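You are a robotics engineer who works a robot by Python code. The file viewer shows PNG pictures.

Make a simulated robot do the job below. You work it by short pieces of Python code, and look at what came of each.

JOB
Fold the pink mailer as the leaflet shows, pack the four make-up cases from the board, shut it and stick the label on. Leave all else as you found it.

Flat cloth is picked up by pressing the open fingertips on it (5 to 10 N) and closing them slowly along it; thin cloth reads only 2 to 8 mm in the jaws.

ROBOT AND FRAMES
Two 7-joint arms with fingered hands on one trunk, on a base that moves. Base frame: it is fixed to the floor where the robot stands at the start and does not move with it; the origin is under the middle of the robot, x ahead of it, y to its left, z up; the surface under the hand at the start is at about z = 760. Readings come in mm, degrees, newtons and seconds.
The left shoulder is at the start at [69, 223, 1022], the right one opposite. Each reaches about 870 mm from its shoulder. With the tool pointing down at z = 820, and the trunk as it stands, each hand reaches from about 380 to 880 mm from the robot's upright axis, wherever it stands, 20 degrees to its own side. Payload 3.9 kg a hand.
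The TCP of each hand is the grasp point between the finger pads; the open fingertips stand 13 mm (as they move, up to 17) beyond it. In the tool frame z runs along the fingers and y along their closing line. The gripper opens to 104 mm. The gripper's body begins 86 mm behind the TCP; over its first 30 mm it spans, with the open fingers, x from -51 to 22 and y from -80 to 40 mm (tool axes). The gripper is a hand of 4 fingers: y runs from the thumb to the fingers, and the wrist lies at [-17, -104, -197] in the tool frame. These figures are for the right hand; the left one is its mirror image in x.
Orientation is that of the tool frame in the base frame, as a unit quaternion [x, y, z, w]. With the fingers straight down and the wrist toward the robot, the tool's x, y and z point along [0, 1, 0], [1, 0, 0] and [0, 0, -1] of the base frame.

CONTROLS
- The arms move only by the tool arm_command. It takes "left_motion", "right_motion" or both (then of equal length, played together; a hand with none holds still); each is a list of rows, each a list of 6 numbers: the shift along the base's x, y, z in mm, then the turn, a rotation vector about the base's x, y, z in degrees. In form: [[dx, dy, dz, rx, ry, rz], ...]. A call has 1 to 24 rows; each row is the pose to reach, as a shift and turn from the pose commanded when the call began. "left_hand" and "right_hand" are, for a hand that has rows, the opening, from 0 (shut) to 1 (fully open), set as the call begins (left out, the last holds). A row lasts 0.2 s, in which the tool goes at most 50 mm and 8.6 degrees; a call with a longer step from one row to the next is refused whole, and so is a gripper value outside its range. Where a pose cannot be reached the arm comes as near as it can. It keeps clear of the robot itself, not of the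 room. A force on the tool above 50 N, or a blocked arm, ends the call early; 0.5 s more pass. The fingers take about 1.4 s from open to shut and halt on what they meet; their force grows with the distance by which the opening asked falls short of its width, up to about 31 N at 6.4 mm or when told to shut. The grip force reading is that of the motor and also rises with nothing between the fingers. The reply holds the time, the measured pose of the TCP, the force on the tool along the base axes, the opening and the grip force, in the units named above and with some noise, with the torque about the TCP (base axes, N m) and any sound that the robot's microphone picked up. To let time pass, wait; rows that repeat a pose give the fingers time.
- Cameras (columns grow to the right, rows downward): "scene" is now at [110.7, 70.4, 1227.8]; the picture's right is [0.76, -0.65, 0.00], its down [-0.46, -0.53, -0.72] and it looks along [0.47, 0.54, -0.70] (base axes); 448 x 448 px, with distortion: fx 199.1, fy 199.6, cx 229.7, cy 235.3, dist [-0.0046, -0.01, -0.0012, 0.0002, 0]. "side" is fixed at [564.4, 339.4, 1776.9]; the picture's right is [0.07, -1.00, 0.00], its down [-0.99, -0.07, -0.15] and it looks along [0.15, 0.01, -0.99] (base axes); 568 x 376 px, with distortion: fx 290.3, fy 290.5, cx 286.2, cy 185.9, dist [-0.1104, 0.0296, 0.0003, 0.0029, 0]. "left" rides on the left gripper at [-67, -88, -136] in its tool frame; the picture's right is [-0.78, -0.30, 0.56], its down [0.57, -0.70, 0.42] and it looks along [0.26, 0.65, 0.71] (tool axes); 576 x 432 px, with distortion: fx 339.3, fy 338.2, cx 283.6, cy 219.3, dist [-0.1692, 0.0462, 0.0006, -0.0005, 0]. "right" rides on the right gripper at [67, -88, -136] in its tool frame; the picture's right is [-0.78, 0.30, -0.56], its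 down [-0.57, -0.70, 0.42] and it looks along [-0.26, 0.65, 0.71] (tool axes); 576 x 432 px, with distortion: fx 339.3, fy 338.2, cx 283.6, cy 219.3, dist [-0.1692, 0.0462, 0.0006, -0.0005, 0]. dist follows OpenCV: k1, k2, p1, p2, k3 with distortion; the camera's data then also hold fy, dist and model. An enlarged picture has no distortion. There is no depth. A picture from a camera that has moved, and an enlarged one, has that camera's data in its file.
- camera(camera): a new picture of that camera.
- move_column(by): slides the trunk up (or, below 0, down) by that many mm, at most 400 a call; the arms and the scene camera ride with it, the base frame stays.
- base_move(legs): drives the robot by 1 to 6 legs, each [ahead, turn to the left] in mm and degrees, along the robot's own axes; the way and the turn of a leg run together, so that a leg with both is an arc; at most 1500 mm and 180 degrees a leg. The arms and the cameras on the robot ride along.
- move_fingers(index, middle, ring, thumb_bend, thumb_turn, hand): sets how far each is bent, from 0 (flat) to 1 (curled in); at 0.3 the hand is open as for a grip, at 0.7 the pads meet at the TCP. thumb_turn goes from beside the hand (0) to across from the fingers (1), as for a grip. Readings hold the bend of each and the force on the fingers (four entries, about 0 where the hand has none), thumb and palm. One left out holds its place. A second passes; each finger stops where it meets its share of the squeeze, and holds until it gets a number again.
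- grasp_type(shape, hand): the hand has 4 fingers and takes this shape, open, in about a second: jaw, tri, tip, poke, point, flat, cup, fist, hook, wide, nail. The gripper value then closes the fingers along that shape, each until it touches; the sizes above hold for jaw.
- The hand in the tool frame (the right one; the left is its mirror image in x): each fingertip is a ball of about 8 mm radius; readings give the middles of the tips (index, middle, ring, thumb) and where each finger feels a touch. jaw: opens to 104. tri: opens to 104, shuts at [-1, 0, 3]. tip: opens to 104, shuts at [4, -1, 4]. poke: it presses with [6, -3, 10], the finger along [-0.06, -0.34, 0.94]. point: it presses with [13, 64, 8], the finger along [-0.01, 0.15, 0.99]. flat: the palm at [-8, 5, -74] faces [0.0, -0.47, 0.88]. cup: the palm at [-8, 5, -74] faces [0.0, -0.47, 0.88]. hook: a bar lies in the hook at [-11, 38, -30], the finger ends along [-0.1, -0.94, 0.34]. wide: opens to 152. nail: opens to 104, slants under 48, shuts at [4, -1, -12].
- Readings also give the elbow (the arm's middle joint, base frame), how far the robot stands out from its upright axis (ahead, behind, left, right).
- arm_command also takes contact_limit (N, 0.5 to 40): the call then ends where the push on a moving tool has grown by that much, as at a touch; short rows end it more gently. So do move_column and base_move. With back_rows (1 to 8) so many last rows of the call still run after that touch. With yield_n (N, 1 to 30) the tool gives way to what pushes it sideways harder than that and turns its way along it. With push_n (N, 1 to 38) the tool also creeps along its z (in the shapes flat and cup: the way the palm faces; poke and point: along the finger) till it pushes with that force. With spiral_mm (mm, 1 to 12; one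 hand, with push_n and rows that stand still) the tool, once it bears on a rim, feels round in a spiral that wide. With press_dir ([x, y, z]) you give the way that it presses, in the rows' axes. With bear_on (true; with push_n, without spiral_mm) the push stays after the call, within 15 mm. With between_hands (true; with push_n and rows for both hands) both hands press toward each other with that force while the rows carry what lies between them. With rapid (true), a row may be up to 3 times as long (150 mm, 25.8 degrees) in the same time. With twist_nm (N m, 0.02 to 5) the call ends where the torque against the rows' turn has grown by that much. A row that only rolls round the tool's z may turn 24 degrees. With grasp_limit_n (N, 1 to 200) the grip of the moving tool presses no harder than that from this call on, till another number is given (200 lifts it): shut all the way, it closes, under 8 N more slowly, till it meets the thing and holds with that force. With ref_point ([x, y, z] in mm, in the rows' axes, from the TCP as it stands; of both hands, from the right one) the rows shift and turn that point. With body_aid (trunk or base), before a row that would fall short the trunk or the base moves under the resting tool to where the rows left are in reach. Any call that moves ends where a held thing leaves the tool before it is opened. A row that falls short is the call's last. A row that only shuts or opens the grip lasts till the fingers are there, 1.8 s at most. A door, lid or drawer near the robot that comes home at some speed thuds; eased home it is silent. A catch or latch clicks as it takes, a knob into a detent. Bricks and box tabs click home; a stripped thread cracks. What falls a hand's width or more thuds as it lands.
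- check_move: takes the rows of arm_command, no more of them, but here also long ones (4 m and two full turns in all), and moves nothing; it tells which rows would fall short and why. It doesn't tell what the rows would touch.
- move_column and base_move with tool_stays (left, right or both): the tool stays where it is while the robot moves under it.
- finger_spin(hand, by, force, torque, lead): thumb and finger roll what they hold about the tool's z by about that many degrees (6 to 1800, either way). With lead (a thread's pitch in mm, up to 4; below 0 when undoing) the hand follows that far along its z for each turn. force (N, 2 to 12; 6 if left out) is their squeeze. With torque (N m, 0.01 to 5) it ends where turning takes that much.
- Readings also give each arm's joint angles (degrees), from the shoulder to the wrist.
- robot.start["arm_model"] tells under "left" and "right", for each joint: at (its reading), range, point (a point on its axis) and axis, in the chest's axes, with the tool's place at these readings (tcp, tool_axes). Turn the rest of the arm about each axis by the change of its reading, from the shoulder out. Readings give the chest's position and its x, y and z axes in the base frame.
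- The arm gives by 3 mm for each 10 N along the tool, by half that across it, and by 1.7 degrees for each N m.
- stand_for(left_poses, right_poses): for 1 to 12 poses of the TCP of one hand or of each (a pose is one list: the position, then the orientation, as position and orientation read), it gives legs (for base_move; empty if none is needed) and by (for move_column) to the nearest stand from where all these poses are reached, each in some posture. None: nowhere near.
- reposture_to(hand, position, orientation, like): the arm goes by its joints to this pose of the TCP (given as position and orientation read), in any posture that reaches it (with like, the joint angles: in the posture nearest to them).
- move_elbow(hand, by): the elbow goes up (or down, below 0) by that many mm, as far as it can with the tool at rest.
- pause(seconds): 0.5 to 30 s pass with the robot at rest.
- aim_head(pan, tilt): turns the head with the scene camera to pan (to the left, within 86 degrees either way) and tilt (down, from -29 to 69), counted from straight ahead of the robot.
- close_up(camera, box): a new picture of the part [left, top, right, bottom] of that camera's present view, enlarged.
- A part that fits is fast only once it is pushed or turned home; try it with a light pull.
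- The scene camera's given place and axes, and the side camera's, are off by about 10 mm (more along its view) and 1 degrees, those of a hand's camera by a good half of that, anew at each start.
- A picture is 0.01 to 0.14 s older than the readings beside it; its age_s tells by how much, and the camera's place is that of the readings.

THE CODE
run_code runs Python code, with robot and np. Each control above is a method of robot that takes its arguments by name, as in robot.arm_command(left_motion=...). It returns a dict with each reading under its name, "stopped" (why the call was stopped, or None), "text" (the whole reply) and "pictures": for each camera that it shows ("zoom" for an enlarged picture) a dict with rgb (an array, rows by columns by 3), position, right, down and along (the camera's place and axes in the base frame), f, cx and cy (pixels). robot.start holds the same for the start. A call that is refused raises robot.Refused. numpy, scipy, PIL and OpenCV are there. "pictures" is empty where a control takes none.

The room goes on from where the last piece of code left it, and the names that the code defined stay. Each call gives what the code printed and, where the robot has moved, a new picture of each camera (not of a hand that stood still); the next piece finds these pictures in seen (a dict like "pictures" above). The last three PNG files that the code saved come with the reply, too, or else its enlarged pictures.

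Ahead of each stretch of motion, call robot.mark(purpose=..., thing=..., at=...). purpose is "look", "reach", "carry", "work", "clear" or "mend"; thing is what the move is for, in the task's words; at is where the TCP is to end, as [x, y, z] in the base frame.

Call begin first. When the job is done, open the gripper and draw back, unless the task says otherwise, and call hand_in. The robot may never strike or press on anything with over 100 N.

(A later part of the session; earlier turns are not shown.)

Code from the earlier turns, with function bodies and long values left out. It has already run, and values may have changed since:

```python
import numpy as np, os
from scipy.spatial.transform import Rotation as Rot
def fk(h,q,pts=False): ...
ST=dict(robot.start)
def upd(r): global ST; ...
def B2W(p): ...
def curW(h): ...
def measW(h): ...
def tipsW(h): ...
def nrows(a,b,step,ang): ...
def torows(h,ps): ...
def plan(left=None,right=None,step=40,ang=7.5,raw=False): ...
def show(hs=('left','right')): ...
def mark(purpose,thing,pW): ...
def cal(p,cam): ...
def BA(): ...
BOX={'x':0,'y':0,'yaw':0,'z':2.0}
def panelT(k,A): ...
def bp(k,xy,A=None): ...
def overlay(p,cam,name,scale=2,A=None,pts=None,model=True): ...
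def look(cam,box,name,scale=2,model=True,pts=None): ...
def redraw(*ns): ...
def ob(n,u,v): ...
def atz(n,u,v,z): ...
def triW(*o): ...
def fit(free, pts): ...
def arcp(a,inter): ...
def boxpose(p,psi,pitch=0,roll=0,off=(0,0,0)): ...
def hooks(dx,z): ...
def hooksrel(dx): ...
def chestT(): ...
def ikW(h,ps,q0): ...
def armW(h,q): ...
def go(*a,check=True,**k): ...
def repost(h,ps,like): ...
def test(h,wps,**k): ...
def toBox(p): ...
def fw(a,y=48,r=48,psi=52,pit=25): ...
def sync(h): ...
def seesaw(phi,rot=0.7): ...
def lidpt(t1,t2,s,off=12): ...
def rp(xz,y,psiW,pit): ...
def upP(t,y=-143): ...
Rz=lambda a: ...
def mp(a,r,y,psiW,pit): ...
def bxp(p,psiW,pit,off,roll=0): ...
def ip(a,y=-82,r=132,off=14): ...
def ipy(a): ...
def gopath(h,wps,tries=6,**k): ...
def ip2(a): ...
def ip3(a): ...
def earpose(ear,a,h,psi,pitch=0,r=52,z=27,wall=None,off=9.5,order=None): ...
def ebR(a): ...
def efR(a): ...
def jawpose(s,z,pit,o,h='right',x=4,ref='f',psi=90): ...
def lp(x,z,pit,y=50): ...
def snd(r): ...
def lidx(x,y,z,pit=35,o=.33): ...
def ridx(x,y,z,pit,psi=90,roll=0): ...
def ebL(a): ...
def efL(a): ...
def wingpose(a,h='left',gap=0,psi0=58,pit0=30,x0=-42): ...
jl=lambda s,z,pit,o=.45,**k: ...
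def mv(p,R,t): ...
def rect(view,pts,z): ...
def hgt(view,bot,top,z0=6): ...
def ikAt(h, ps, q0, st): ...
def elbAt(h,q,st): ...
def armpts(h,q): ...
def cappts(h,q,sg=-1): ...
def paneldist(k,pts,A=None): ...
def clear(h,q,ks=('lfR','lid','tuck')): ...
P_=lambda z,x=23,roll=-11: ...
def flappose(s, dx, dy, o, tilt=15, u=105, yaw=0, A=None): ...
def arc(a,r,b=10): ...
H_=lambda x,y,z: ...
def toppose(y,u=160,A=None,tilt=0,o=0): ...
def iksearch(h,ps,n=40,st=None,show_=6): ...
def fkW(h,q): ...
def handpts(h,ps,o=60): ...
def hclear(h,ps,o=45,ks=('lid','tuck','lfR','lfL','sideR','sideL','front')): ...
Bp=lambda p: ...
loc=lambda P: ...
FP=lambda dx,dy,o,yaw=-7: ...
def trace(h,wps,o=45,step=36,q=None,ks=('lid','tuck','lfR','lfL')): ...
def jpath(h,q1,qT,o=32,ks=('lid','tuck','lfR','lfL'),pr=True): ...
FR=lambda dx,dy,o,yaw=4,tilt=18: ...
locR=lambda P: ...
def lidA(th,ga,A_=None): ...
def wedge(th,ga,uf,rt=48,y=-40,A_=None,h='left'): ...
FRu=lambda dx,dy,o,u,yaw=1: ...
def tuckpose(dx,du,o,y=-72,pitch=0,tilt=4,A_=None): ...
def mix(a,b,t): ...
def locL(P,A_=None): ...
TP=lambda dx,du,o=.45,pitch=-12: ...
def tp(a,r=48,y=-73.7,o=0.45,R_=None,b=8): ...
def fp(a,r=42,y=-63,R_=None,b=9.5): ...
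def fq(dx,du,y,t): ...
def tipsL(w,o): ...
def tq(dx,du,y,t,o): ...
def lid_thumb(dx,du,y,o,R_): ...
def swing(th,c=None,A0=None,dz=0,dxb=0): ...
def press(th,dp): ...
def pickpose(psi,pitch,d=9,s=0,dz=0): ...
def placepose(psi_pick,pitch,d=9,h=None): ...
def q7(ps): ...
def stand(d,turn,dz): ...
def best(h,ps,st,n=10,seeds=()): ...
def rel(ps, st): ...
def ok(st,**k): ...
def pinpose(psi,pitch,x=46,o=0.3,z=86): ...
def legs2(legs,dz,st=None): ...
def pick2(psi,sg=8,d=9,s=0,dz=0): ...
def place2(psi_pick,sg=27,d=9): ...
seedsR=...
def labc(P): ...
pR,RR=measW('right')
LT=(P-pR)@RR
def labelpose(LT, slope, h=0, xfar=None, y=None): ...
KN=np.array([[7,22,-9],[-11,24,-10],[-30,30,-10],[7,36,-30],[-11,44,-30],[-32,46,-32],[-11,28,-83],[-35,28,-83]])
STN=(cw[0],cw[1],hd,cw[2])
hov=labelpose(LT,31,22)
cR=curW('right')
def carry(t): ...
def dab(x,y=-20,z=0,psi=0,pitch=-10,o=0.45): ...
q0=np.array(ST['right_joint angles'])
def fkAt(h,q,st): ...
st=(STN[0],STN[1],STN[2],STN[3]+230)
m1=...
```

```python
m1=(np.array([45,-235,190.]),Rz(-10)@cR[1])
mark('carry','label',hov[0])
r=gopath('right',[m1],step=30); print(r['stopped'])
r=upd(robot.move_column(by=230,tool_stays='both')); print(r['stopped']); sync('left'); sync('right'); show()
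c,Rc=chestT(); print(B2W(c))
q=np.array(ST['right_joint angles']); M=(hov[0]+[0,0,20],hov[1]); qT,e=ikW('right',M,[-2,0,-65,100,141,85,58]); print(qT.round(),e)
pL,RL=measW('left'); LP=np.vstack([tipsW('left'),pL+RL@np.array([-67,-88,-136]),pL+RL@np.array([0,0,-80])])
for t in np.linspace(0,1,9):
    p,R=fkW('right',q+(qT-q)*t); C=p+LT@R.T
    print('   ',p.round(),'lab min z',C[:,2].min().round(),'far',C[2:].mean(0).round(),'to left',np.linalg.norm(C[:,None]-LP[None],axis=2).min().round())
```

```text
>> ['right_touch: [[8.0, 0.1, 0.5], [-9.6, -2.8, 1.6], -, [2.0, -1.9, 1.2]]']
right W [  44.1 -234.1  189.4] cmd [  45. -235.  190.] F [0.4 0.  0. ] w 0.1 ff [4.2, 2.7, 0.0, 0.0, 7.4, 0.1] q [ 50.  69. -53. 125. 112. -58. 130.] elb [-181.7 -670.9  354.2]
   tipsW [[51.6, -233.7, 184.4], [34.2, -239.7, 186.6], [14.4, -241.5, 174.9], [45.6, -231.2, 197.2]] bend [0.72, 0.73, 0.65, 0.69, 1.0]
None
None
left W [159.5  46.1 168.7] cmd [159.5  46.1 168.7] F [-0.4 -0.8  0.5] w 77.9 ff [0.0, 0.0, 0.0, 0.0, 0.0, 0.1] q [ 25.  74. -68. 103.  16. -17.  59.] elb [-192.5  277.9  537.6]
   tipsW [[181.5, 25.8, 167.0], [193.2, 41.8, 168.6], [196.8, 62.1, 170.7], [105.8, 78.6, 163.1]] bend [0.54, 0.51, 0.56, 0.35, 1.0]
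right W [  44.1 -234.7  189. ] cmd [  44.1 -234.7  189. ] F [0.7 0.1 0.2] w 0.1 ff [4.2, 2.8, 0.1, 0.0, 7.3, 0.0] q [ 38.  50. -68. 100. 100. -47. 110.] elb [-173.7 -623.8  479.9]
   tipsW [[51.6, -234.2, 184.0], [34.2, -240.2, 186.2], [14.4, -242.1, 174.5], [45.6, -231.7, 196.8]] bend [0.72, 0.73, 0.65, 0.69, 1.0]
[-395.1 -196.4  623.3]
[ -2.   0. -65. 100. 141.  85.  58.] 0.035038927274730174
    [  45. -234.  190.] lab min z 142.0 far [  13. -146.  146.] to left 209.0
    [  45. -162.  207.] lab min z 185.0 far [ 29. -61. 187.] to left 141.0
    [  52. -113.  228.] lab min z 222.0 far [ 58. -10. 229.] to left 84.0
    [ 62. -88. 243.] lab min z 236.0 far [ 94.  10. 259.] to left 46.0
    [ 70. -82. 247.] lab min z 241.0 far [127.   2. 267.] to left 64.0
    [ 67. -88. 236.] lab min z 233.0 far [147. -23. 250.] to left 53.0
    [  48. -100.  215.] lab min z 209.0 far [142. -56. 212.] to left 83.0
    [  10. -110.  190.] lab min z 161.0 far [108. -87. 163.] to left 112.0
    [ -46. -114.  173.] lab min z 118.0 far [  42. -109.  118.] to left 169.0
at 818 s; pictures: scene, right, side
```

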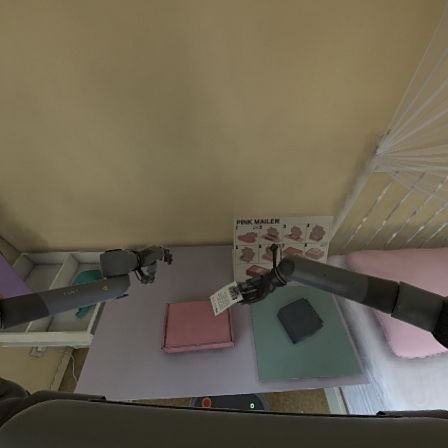

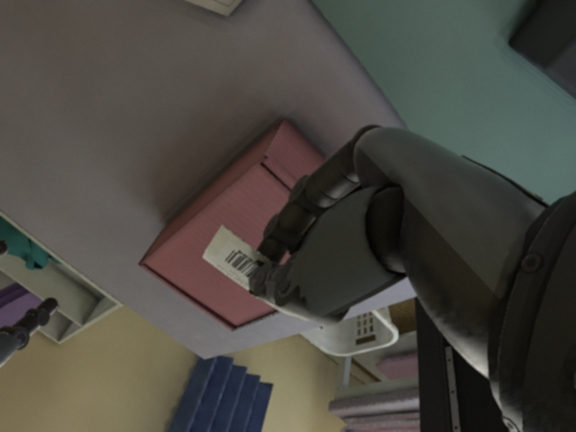

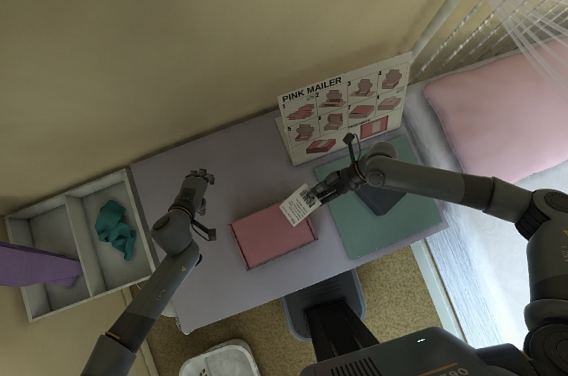

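```python
LP=np.vstack([LP,pL+RL@np.array([-22,0,-80]),pL+RL@np.array([-22,-50,-110]),pL+RL@np.array([-22,35,-40]),pL+RL@np.array([-30,-95,-150])])
for off,yaw in (([0,-60,15],0),([-10,-80,15],8)):
    M=(hov[0]+off,Rz(yaw)@hov[1]); qT,e=ikW('right',M,[-2,0,-65,100,141,85,58]); print(qT.round(),e)
    o=[]
    for t in np.linspace(0,1,13):
        p,R=fkW('right',q+(qT-q)*t); C=p+LT@R.T
        o.append((int(C[:,2].min()),int(np.linalg.norm(C[:,None]-LP[None],axis=2).min())))
    print(o)
```

```text
[ -4.  11. -62. 109. 145.  83.  57.] 0.08868862270272243
[(142, 206), (174, 156), (203, 109), (227, 74), (239, 54), (246, 49), (249, 57), (245, 59), (233, 73), (214, 93), (179, 124), (144, 169), (112, 218)]
[ -5.  20. -63. 116. 150.  78.  53.] 0.0024532041419135387
[(142, 206), (174, 161), (203, 119), (229, 87), (240, 64), (247, 53), (249, 65), (245, 79), (235, 89), (215, 113), (181, 142), (145, 185), (112, 235)]
at 818 s; pictures: none, as the robot has not moved
```

```python
mark('carry','label',M[0])
r=repost('right',M,qT); print(r['right_fingertips'],r.get('right_touch'))
pR,RR=measW('right'); C=pR+LT@RR.T
look('side',[220,175,350,280],'a',1.6,False,C); look('scene',[150,270,270,390],'b',2,False,C); look('right',None,'d',2,False,C)
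```

```text
Traceback (most recent call last):
  File "code301", line 2, in <module>
    r=repost('right',M,qT); print(r['right_fingertips'],r.get('right_touch'))
  File "code44", line 14, in repost
    r=upd(robot.reposture_to(hand=h,position=[float(x) for x in W2B(ps[0])],orientation=[float(x) for x in Rot.from_matrix(WR@ps[1]).as_quat()],like=[float(x) for x in like]))
          ~~~~~~~~~~~~~~~~~~^^^^^^^^^^^^^^^^^^^^^^^^^^^^^^^^^^^^^^^^^^^^^^^^^^^^^^^^^^^^^^^^^^^^^^^^^^^^^^^^^^^^^^^^^^^^^^^^^^^^^^^^^^^^^^^^^^^^^^^^^^^^^^^^^^^^^^^^^^^^^^^^^^
Refused: it found no way there; nothing moved
at 818 s; pictures: scene, side
```

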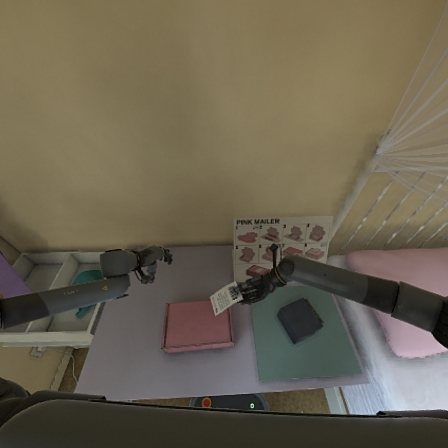

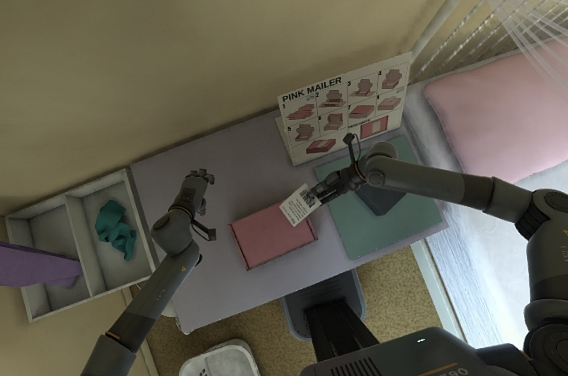

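```python
def jp(q0,q1,n=22): return [fkW('right',q0+(q1-q0)*t) for t in np.linspace(0,1,n+1)[1:]]
def tx(wps): return robot.check_move(right_motion=torows('right',wps))['text'].split('time_s')[0][:700]
print(tx(jp(q,qT)))
print('---'); print(tx([mix(curW('right'),hov,t) for t in np.linspace(0,1,21)[1:]]))
print('---',ok((*B2W(chestT()[0])[:2],STN[2],B2W(chestT()[0])[2]),right=[hov]), ok((*B2W(chestT()[0])[:2],STN[2],B2W(chestT()[0])[2]),right=[M]))
```

```text
every row is in reach
right fingertips at the last pose, as now bent (base frame): [[555.0, 257.0, 925.0], [544.0, 272.0, 925.0], [535.0, 288.0, 911.0], [556.0, 265.0, 936.0]]
---
right hand would fall short: row 13, 14, 15, 16, 17, 18, 19, 20 (row 13: the arm would meet the robot's body; short by 4.0 mm and 3.0 degrees; another posture of the arm reaches the last pose; with body_aid the robot looks for a place from which the rows are in reach)
right fingertips at the last pose, as now bent (base frame): [[531.0, 334.0, 910.0], [523.0, 350.0, 910.0], [516.0, 367.0, 896.0], [534.0, 342.0, 921.0]]
--- ([], 0.0) ([], 0.0)
at 818 s; pictures: scene, side
```

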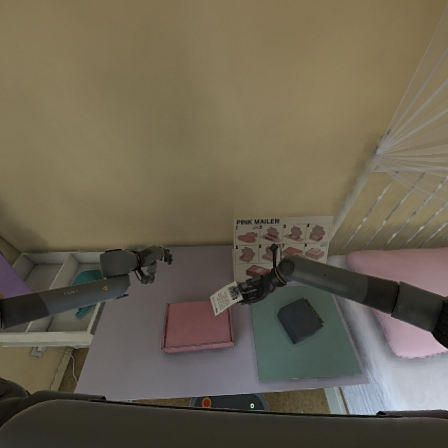

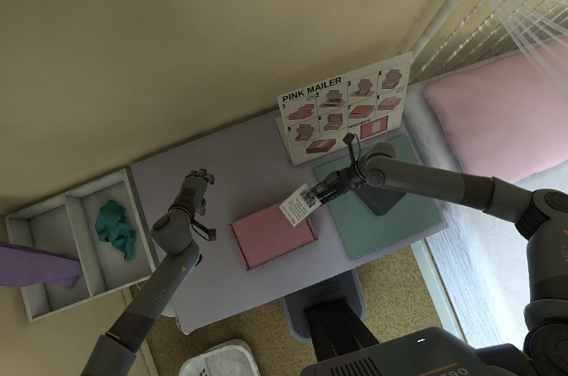

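```python
M=(hov[0]+[0,0,6],hov[1]); qT,e=ikW('right',M,[-2,0,-65,100,141,85,58])
J=jp(q,qT,24); ts=np.linspace(0,1,25)[1:]
W_=[(p+np.array([-15,-45,0])*np.sin(np.pi*t),R) for (p,R),t in zip(J,ts)]
prev=curW('right'); o=[]
for p,R in W_:
    C=p+LT@R.T; o.append((int(C[:,2].min()),int(np.linalg.norm(C[:,None]-LP[None],axis=2).min()),int(np.linalg.norm(p-prev[0])),round(np.degrees(Rot.from_matrix(R@prev[1].T).magnitude()),1))); prev=(p,R)
print(o); print(tx(W_)); print(tx(W_[1::2]+[labelpose(LT,31,0)]))
```

```text
[(155, 184, 21, np.float64(6.2)), (170, 164, 18, np.float64(5.9)), (182, 145, 16, np.float64(5.8)), (195, 126, 14, np.float64(5.7)), (207, 110, 12, np.float64(5.6)), (217, 96, 10, np.float64(5.6)), (222, 87, 8, np.float64(5.5)), (226, 81, 7, np.float64(5.5)), (229, 73, 5, np.float64(5.5)), (231, 71, 3, np.float64(5.5)), (232, 73, 2, np.float64(5.5)), (231, 80, 1, np.float64(5.5)), (230, 75, 2, np.float64(5.5)), (227, 73, 4, np.float64(5.5)), (221, 75, 5, np.float64(5.6)), (214, 80, 7, np.float64(5.6)), (206, 85, 9, np.float64(5.7)), (195, 90, 10, np.float64(5.8)), (179, 100, 12, np.float64(5.9)), (163, 113, 14, np.float64(5.9)), (147, 128, 15, np.float64(6.0)), (131, 143, 17, np.float64(6.1)), (116, 161, 18, np.float64(6.2)), (103, 173, 19, np.float64(6.3))]
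every row is in reach
right fingertips at the last pose, as now bent (base frame): [[531.0, 334.0, 916.0], [523.0, 350.0, 916.0], [516.0, 368.0, 902.0], [534.0, 342.0, 927.0]]
every row is in reach
right fingertips at the last pose, as now bent (base frame): [[531.0, 334.0, 888.0], [523.0, 350.0, 888.0], [516.0, 367.0, 874.0], [534.0, 342.0, 899.0]]
at 818 s; pictures: scene, side
```

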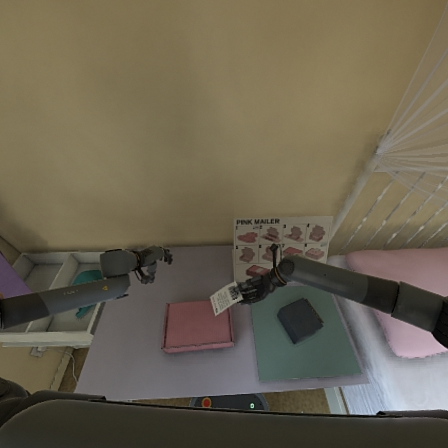

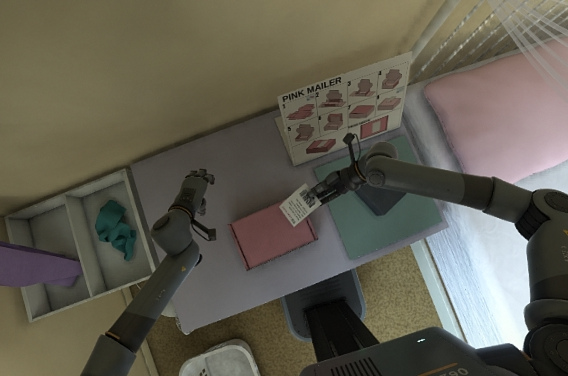

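```python
mark('carry','label',W_[-1][0])
r=go(right=W_,raw=True); print(r['stopped'],r['right_fingertips'],r.get('right_touch'))
pR,RR=measW('right'); C=pR+LT@RR.T
look('side',[220,175,350,280],'a',1.6,False,C); look('scene',[150,270,270,390],'b',2,False,C); look('right',None,'d',2,False,C)
```

```text
>> ['right_touch: [[8.3, -1.5, 1.1], [-8.6, -1.8, 0.6], -, [2.1, -2.4, 0.6]]']
right W [ -46.2 -115.1  159.4] cmd [ -46.1 -114.3  158.8] F [-1.  -0.2  0. ] w 0.1 ff [4.4, 2.8, 0.1, 0.0, 7.5, 0.0] q [ -5.  -1. -64.  97. 139.  81.  59.] elb [-346.8 -394.7  337.8]
   tipsW [[-47.9, -123.0, 155.5], [-49.7, -104.6, 155.6], [-48.4, -86.4, 141.6], [-42.8, -116.3, 167.1]] bend [0.72, 0.73, 0.65, 0.69, 1.0]
None [[7.4, 5.1, -0.2], [-10.8, 3.3, -3.2], [-30.6, 14.5, 0.2], [2.0, -8.1, 1.5]] [[8.3, -1.5, 1.1], [-8.6, -1.8, 0.6], None, [2.1, -2.4, 0.6]]
at 823 s; pictures: scene, right, side, a.png, b.png, d.png
```

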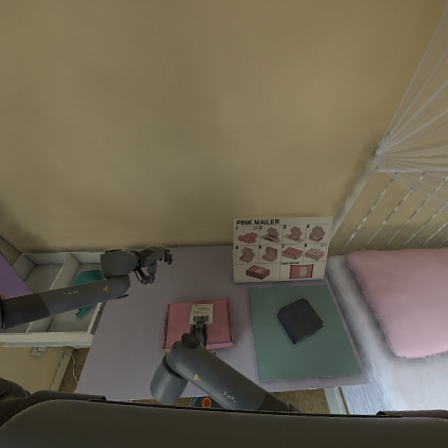

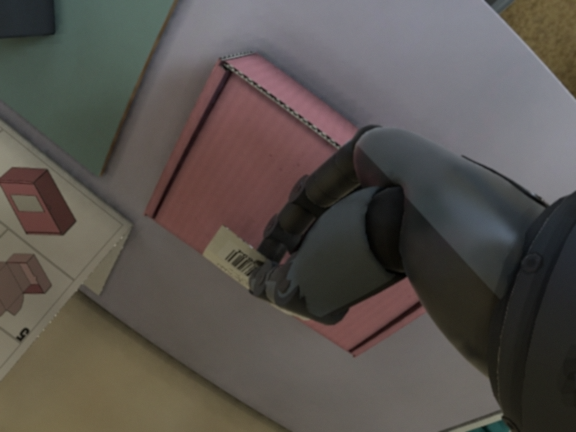

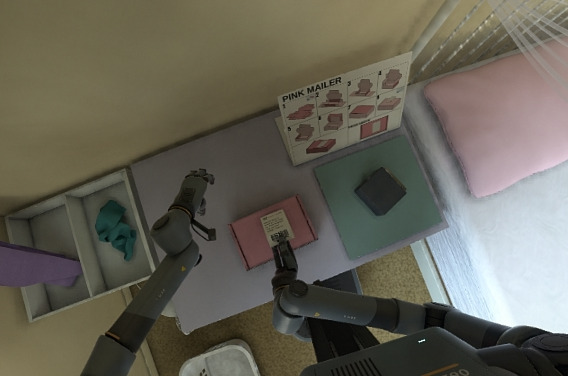

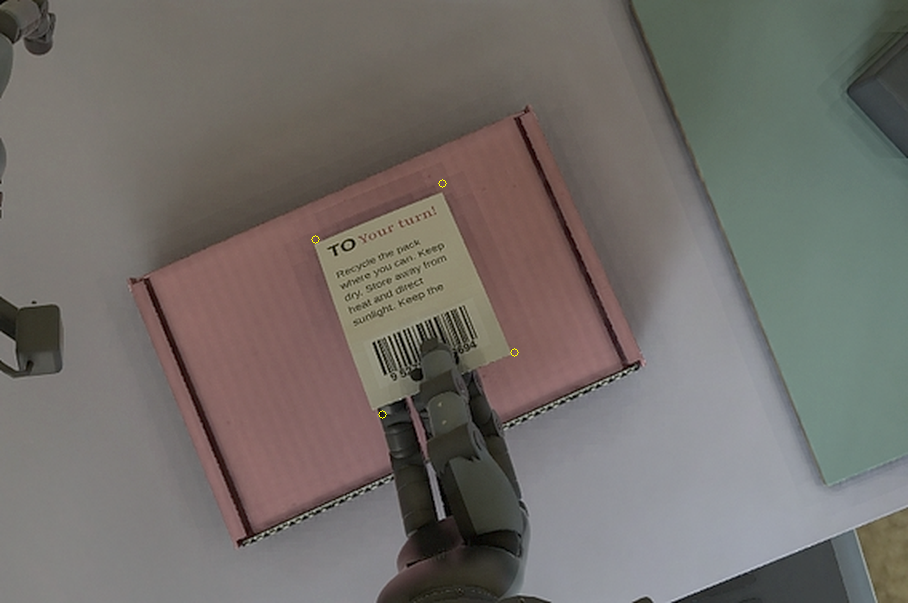

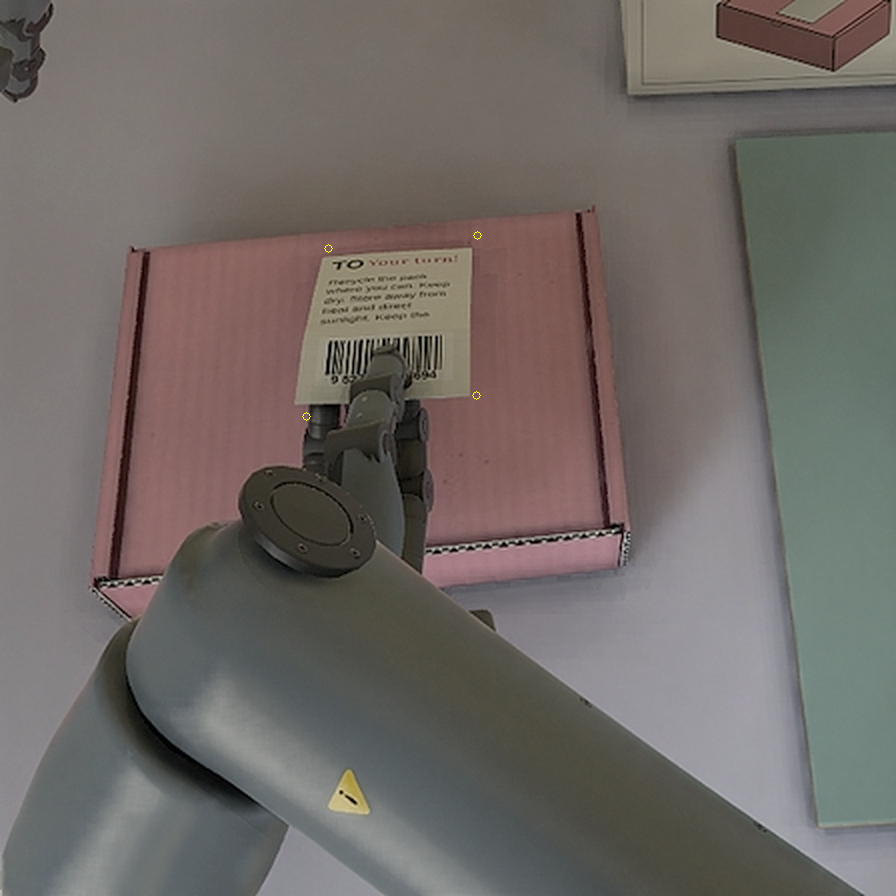

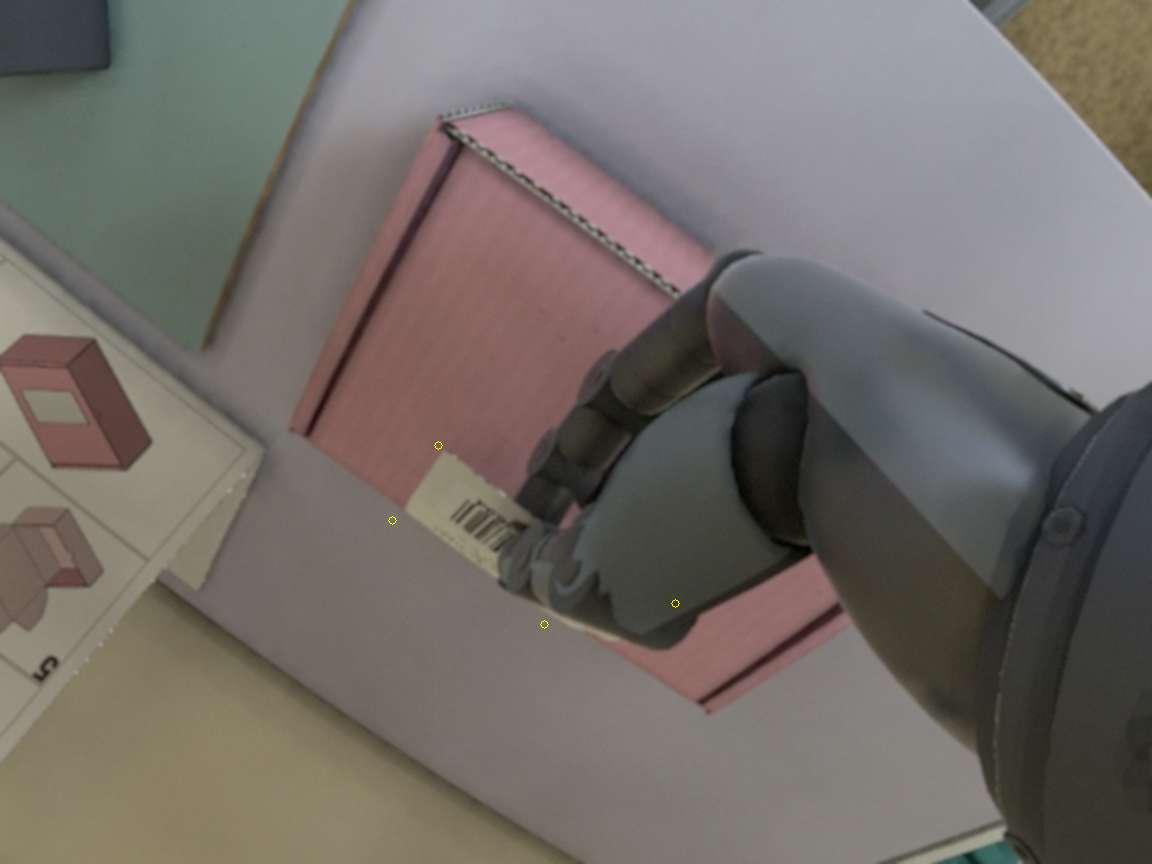

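```python
look('side',[252,200,302,250],'a',2,False); look('scene',[182,296,222,336],'b',2,False); look('left',None,'c',2,False)
```

```text
at 823 s; pictures: a.png, b.png, c.png
```

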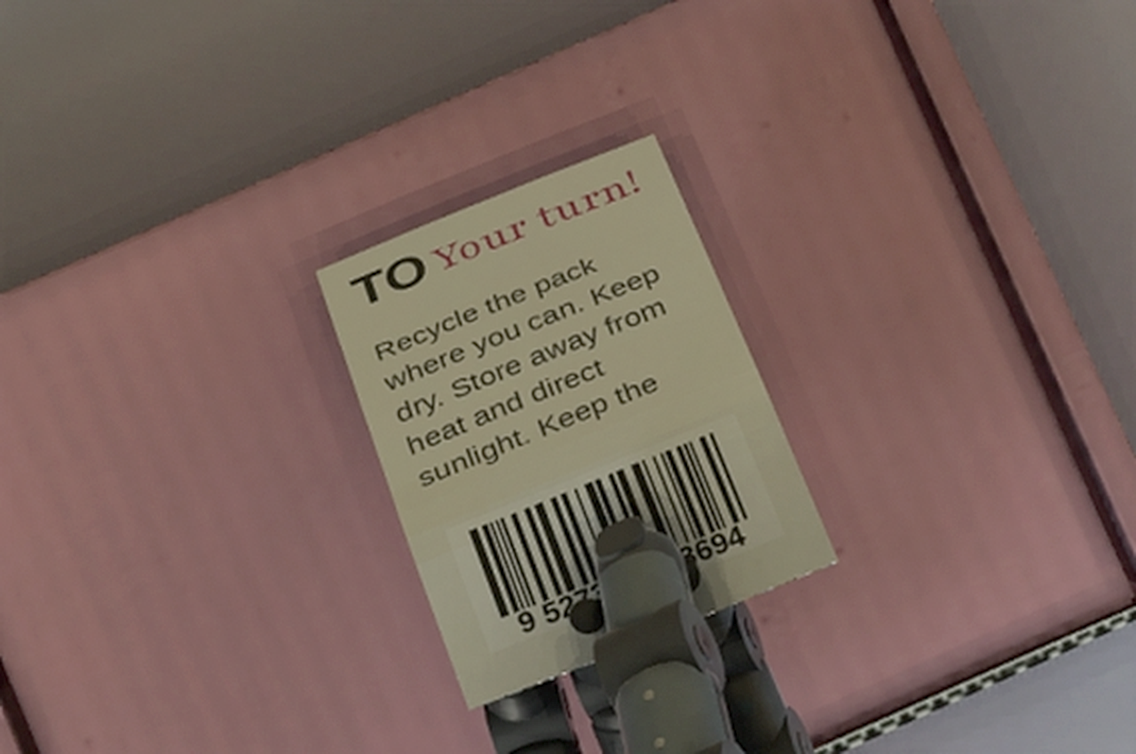

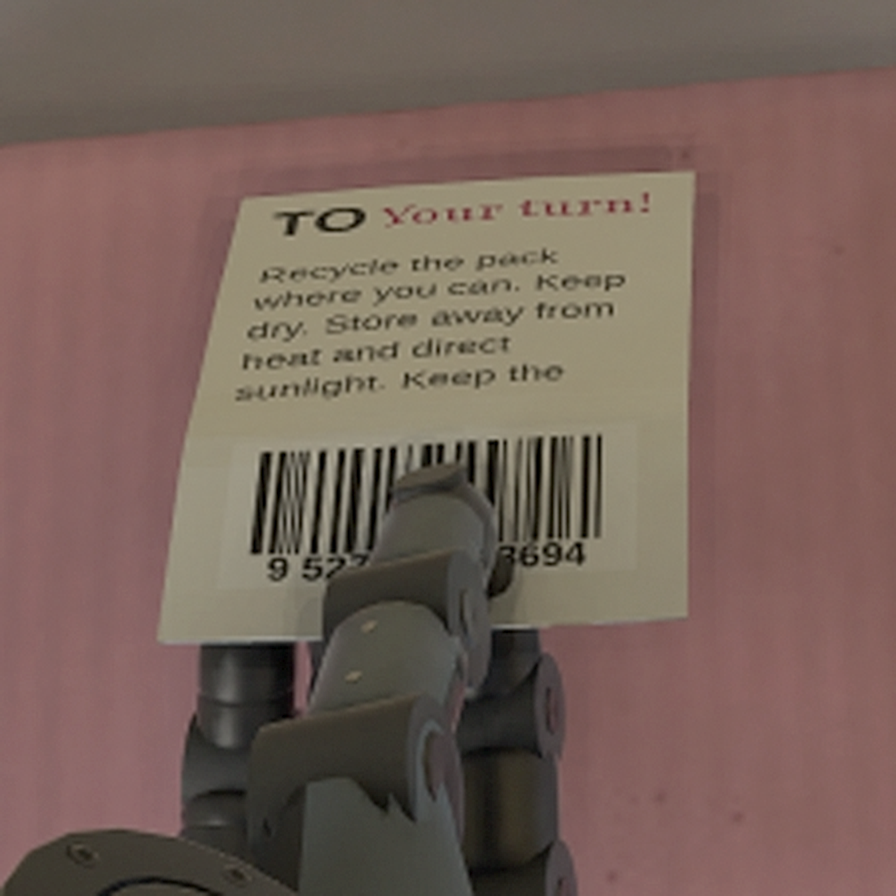

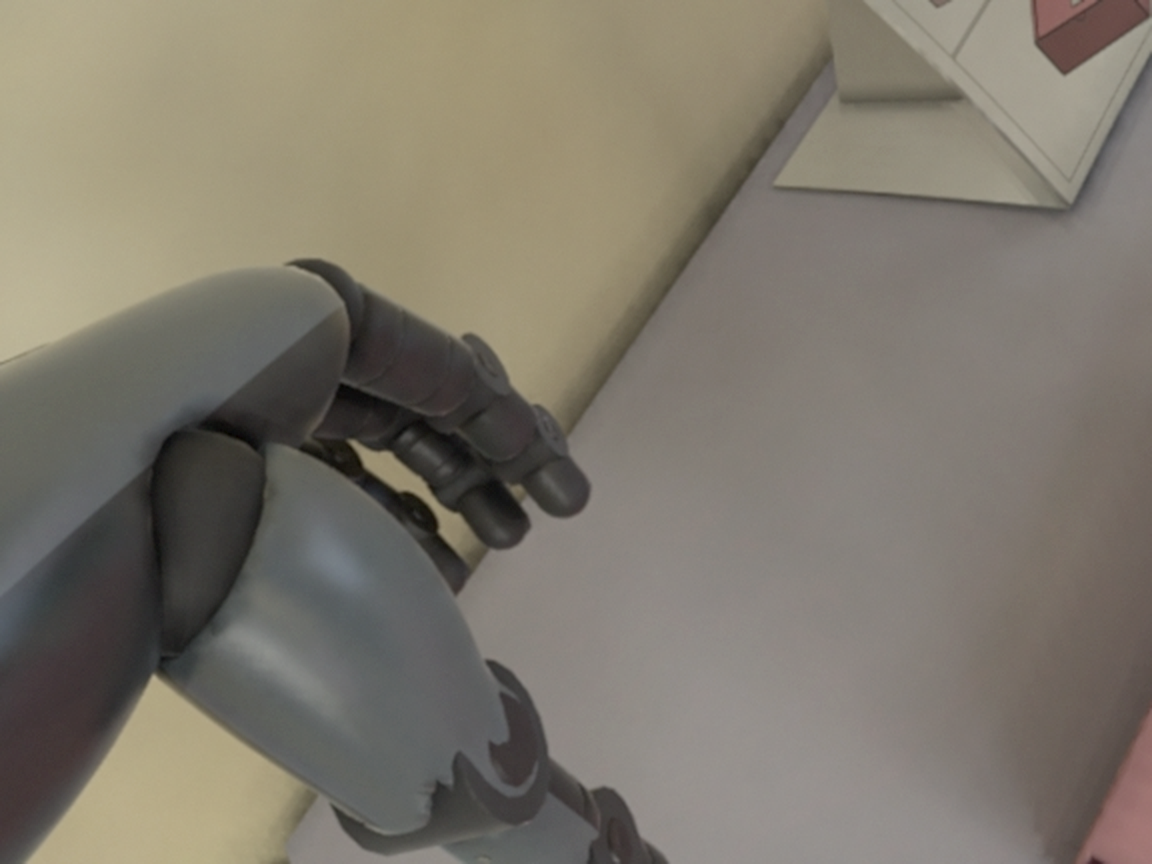

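```python
L3=[triW(('a',838,562),('b',688,617)),triW(('a',470,709),('b',158,641)),triW(('a',317,270),('b',241,198)),triW(('a',654,134),('b',696,171))]
P=np.array([x[0] for x in L3]); print([x[1] for x in L3]); print(toBox(P).round(1)); print([np.linalg.norm(P[i]-P[(i+1)%4]).round(1) for i in range(4)])
LT=(P-pR)@RR; print(LT.round(1))
ax=(P[2]+P[3]-P[0]-P[1])/2; print('axis az',np.degrees(np.arctan2(ax[1],ax[0])),'slope',np.degrees(np.arctan2(-ax[2],np.hypot(*ax[:2]))))
for sl in (30,32,34):
    w=labelpose(LT,sl); print(sl,toBox(w[0]).round(1),w[1][:,2].round(2).tolist(),toBox(w[0]+KN@w[1].T).round()[:,[0,2]].tolist())
# check of the mailer's own corners in the same two views
print(toBox(atz('a',1136,603,76)).round(1))
```

```text
[array([0.4, 0.4]), array([0.6, 0.6]), array([0.9, 0.9]), array([0.5, 0.5])]
[[-40.4 -55.8 164.7]
 [-37.5  19.9 168. ]
 [ 54.7  18.9 100.9]
 [ 52.9 -57.3  99. ]]
[np.float64(75.8), np.float64(114.0), np.float64(76.2), np.float64(114.1)]
[[ 36.3   0.5  -4.9]
 [-38.2 -10.6 -13.1]
 [-55.5  30.6  91.8]
 [ 19.6  40.1 100.7]]
axis az 3.135416709074354 slope 35.59045151624703
30 [-33.9 -22.8 126.9] [0.99, -0.04, -0.14] [[-47.0, 108.0], [-46.0, 103.0], [-46.0, 95.0], [-70.0, 97.0], [-69.0, 87.0], [-70.0, 82.0], [-119.0, 110.0], [-117.0, 106.0]]
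32 [-32.  -22.8 130. ] [0.98, -0.04, -0.18] [[-46.0, 111.0], [-45.0, 107.0], [-45.0, 98.0], [-69.0, 101.0], [-69.0, 91.0], [-69.0, 86.0], [-118.0, 116.0], [-115.0, 112.0]]
34 [-30.1 -22.8 133.1] [0.98, -0.05, -0.21] [[-44.0, 115.0], [-44.0, 110.0], [-44.0, 102.0], [-68.0, 106.0], [-68.0, 95.0], [-69.0, 91.0], [-116.0, 122.0], [-114.0, 118.0]]
[ -77.8 -112.5   76. ]
at 823 s; pictures: none, as the robot has not moved
```

```python
XF=57.5; ZL=76
land=labelpose(LT,34.5,0.0)
FO=np.array([11,21.5,3.5])
def dab(x,y=-20,z=0,psi=-8,pitch=-16,roll=-4): return boxpose((x,y,ZL+10+z),psi,pitch,roll,FO)
w=dab(49); print([toBox(w[0]+w[1]@np.array(v)).round(1) for v in ([-8,22,4],[11,21.5,3.8],[31.5,22,0])])
wl=[dab(85,40,62,-18,-6),dab(56,-15,40),dab(50,-20,20)]
qq=np.array(ST['left_joint angles'])
for w in plan(left=wl+[dab(49)],step=40)['left']:
    qq,e=ikW('left',w,qq); print(toBox(w[0]).round(),round(e,1),qq.round(),toBox(armpts('left',qq)[0][[3,5]]).round().tolist())
d=plan(left=wl+[dab(49)],right=[land],step=30)
print(robot.check_move(**{h+'_motion':torows(h,v) for h,v in d.items()})['text'][:400])
```

```text
[array([ 46.7, -38.9,  86.7]), array([ 48.9, -20. ,  85.7]), array([53.3,  0.3, 87.8])]
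[154. 104. 165.] 0.0 [ 22.  72. -67. 107.  14. -25.  62.] [[-160.0, 378.0, 530.0], [64.0, 175.0, 357.0]]
[123.  81. 162.] 0.0 [ 20.  71. -66. 112.  12. -32.  66.] [[-166.0, 377.0, 521.0], [39.0, 147.0, 358.0]]
[ 93.  59. 158.] 0.0 [ 18.  68. -66. 116.  11. -40.  70.] [[-170.0, 373.0, 509.0], [16.0, 119.0, 359.0]]
[ 62.  37. 155.] 0.0 [ 17.  66. -67. 120.   9. -47.  73.] [[-173.0, 367.0, 495.0], [-8.0, 92.0, 359.0]]
[ 48.   6. 145.] 0.0 [ 19.  59. -69. 119.  14. -57.  75.] [[-160.0, 344.0, 470.0], [-8.0, 51.0, 356.0]]
[ 34. -23. 133.] 0.0 [ 21.  52. -70. 116.  17. -64.  78.] [[-149.0, 318.0, 447.0], [-7.0, 15.0, 349.0]]
[ 28. -27.  96.] 0.0 [ 20.  48. -72. 109.  13. -60.  79.] [[-155.0, 306.0, 431.0], [-13.0, 11.0, 312.0]]
every row is in reach
left fingertips at the last pose, as now bent (base frame): [[614.0, 361.0, 847.0], [610.0, 381.0, 844.0], [599.0, 400.0, 848.0], [526.0, 348.0, 875.0]]
right fingertips at the last pose, as now bent (base frame): [[535.0, 333.0, 891.0], [526.0, 349.0, 891.0], [520.0, 366.0, 876.0], [537.0, 341.0, 903.0]]
at 823 s; pictures: scene, side
```

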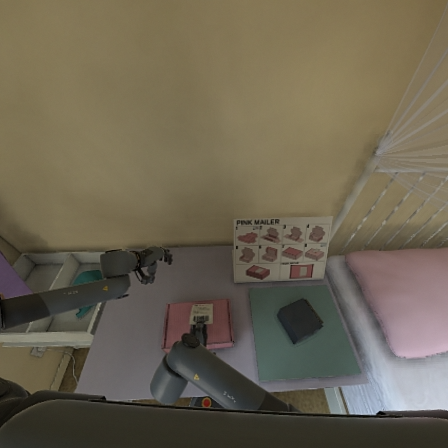

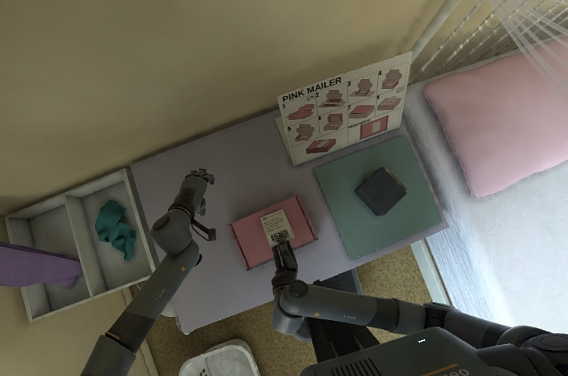

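```python
mark('reach','label',dab(49,psi=0)[0])
r=upd(robot.move_fingers(hand='left',index=0.59,middle=0.59,ring=0.59,thumb_bend=0.25,thumb_turn=0.0)); print(r['left_fingertips'])
near=labelpose(LT,34.5,4)
mark('carry','label',land[0])
r=go(left=[dab(95,75,62,-20,-6)],right=[near],step=14); print(r['stopped'])
pR,RR=measW('right'); C=pR+LT@RR.T; print(toBox(C).round(1))
look('side',[252,200,302,250],'a',2,False,C); look('scene',[182,296,222,336],'b',2,False,C); look('left',None,'c',2,False,C)
```

```text
[[-9.3, 22.7, 4.8], [11.1, 21.4, 3.8], [30.8, 22.7, 0.0], [-55.2, -64.0, -13.5]]
>> ['right_touch: [[7.4, -0.1, 1.4], [-9.0, -1.6, 1.1], -, [2.3, -1.9, 1.3]]']
left W [ 50.1 -14.7 155.2] cmd [ 50.6 -15.4 154.5] F [-0.7  0.3 -0.5] w 127.7 ff [0.1, 0.1, 0.0, 0.1, 0.0, 0.0] q [ 16.  72. -66. 119.  13. -40.  70.] elb [-220.7  277.4  519.5]
   tipsW [[68.6, -30.2, 148.8], [73.1, -10.2, 148.4], [80.1, 8.5, 150.6], [-0.9, -107.7, 247.9]] bend [0.59, 0.59, 0.59, 0.3, 0.0]
right W [ -42.6 -117.2  139. ] cmd [ -43.4 -117.1  137.8] F [-0.2 -0.  -0.6] w 0.1 ff [4.4, 2.9, 0.0, 0.0, 7.5, 0.0] q [ -4.  -0. -64.  94. 138.  78.  60.] elb [-348.4 -398.8  336. ]
   tipsW [[-44.1, -125.2, 135.2], [-46.3, -106.8, 135.0], [-45.2, -88.9, 120.6], [-39.4, -118.1, 146.8]] bend [0.72, 0.73, 0.65, 0.69, 1.0]
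None
[[-36.1 -58.2 144.8]
 [-35.3  17.5 146.7]
 [ 58.2  17.8  81.5]
 [ 58.5 -58.4  81. ]]
at 826 s; pictures: scene, right, left, side, a.png, b.png, c.png
```

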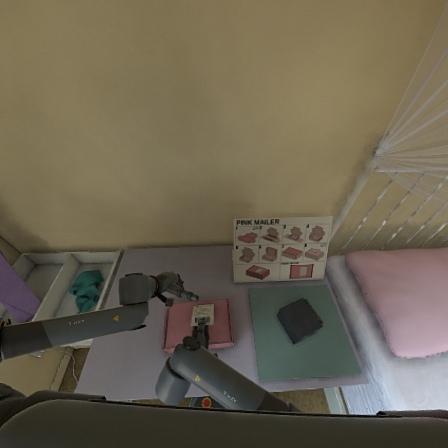

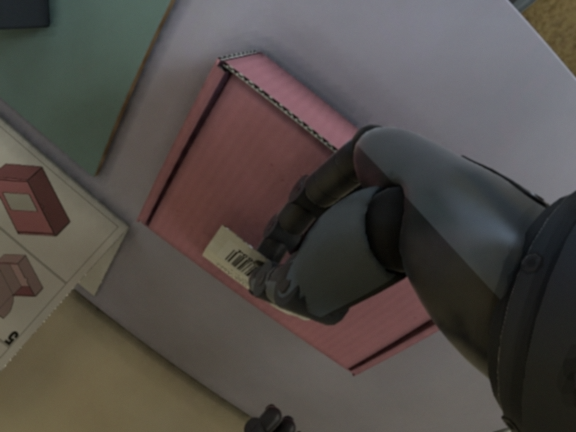

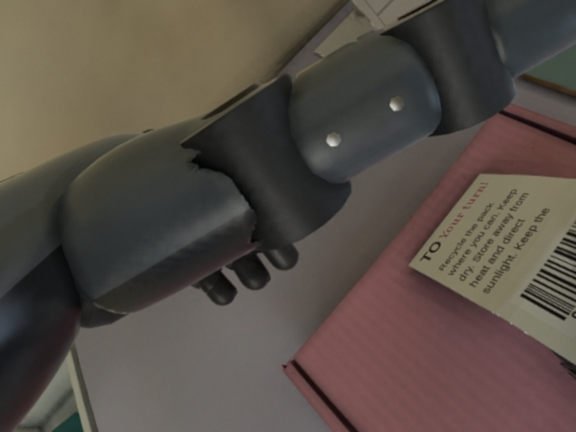

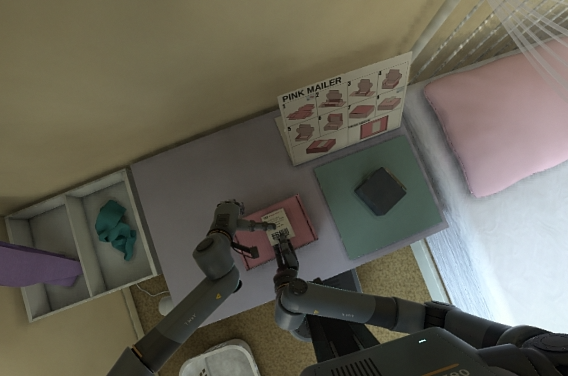

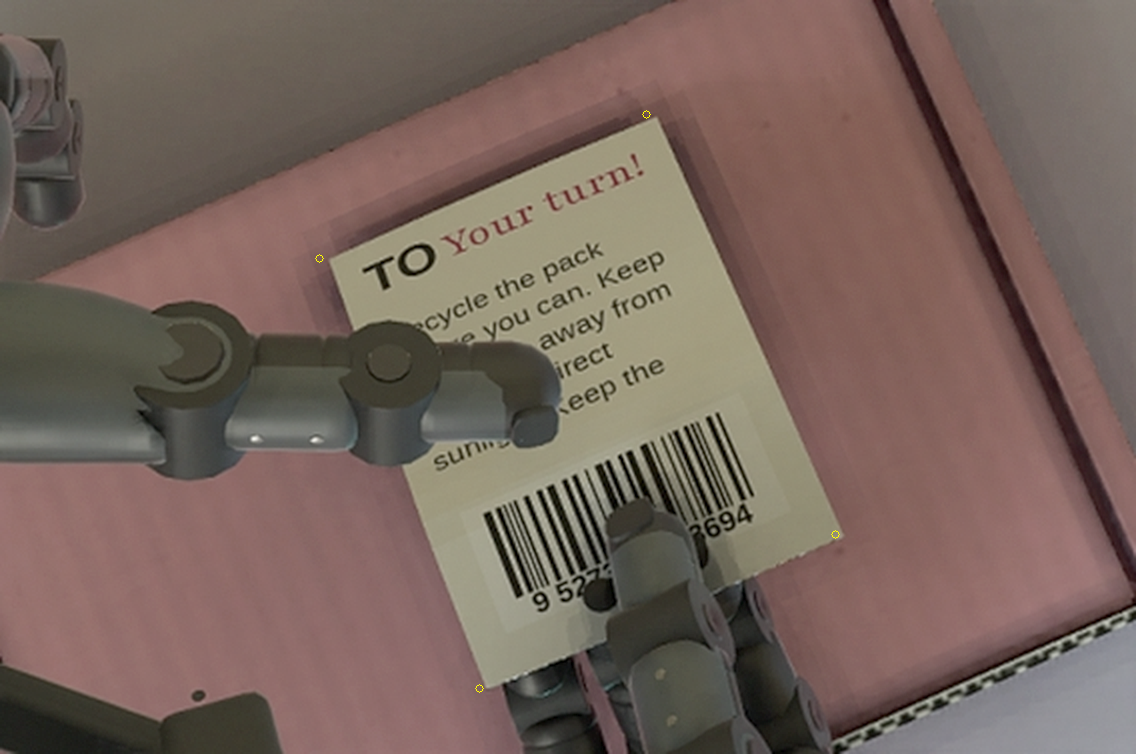

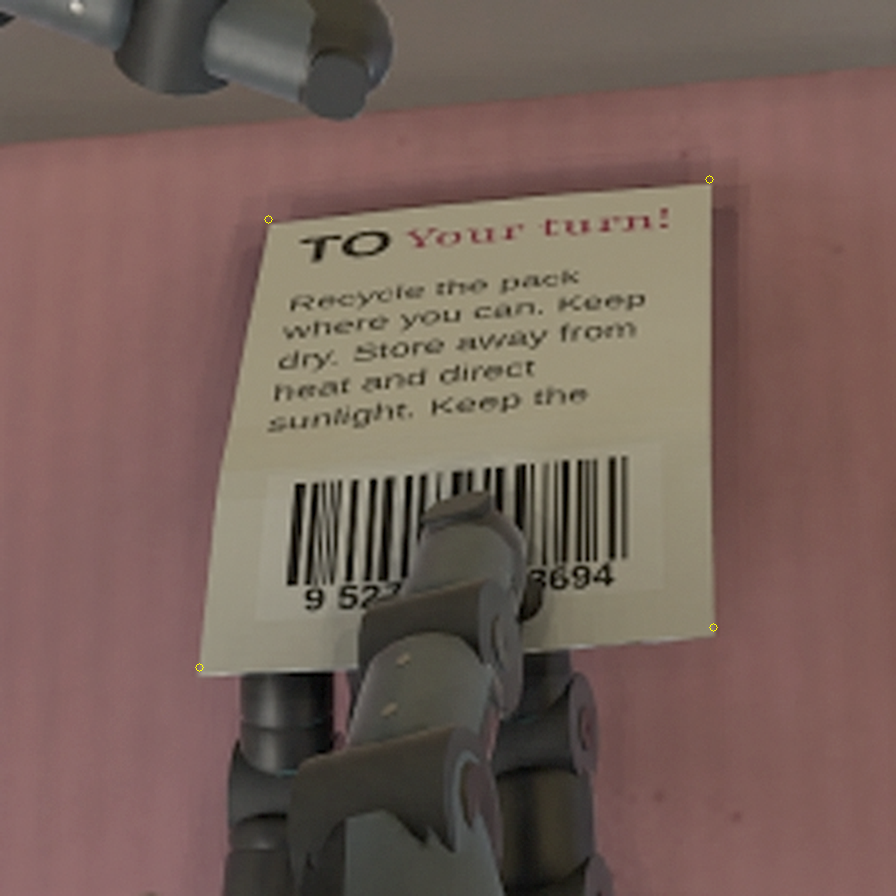

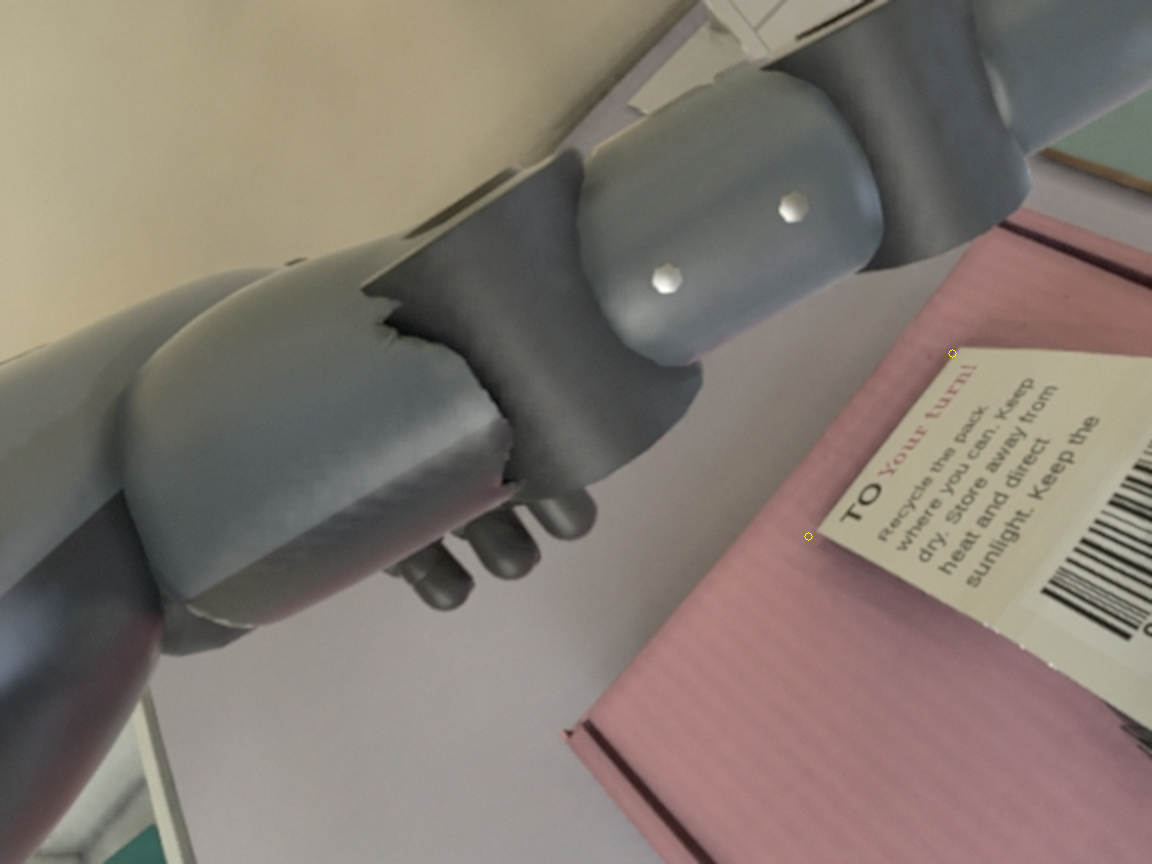

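```python
F1=triW(('a',330,259),('b',268,222),('c',818,532)); F2=triW(('a',656,118),('b',711,184),('c',959,348)); print(toBox(F1[0]),F1[1],toBox(F2[0]),F2[1])
print('lid back corners',toBox(triW(('c',590,720),('b',0,0))[0]) if False else '', toBox(atz('c',566,735,77)), toBox(atz('c',1022,210,77)))
fm=toBox((F1[0]+F2[0])/2); print(fm)
c=curW('right'); dB=np.array([57.3-fm[0],-20.2-fm[1],75.5-fm[2]]); dW=Rz(BOX['yaw'])@dB; print(dB)
mark('carry','label',c[0]+dW)
r=go(right=[(c[0]+dW*[1,1,0.4],c[1]),(c[0]+dW,c[1])],raw=True); print(r['stopped'])
look('side',[252,200,302,250],'a',2,False); look('scene',[182,296,222,336],'b',2,False); look('left',[376,130,576,380],'c',2,False)
```

```text
[56.1 16.  85.9] [0.9 1.2 0.9] [ 56.6 -59.3  84.3] [0.6 0.7 0.2]
lid back corners  [ 77.9 120.3  77. ] [  70.3 -122.    77. ]
[ 56.3 -21.6  85.1]
[ 1.   1.4 -9.6]
>> ['right_touch: [[8.1, -1.7, 0.4], [-9.2, -2.0, 1.1], -, [2.1, -1.9, 0.6]]']
right W [ -41.  -114.9  129.4] cmd [ -42.5 -115.6  128.3] F [ 0.2  0.2 -0.2] w 0.1 ff [4.4, 2.8, 0.1, 0.0, 7.4, 0.0] q [ -4.  -1. -64.  91. 137.  77.  61.] elb [-344.  -389.5  335.4]
   tipsW [[-42.4, -122.9, 125.6], [-44.7, -104.6, 125.4], [-43.6, -86.6, 111.0], [-37.8, -115.9, 137.2]] bend [0.72, 0.73, 0.65, 0.69, 1.0]
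None
at 827 s; pictures: scene, right, side, a.png, b.png, c.png
```

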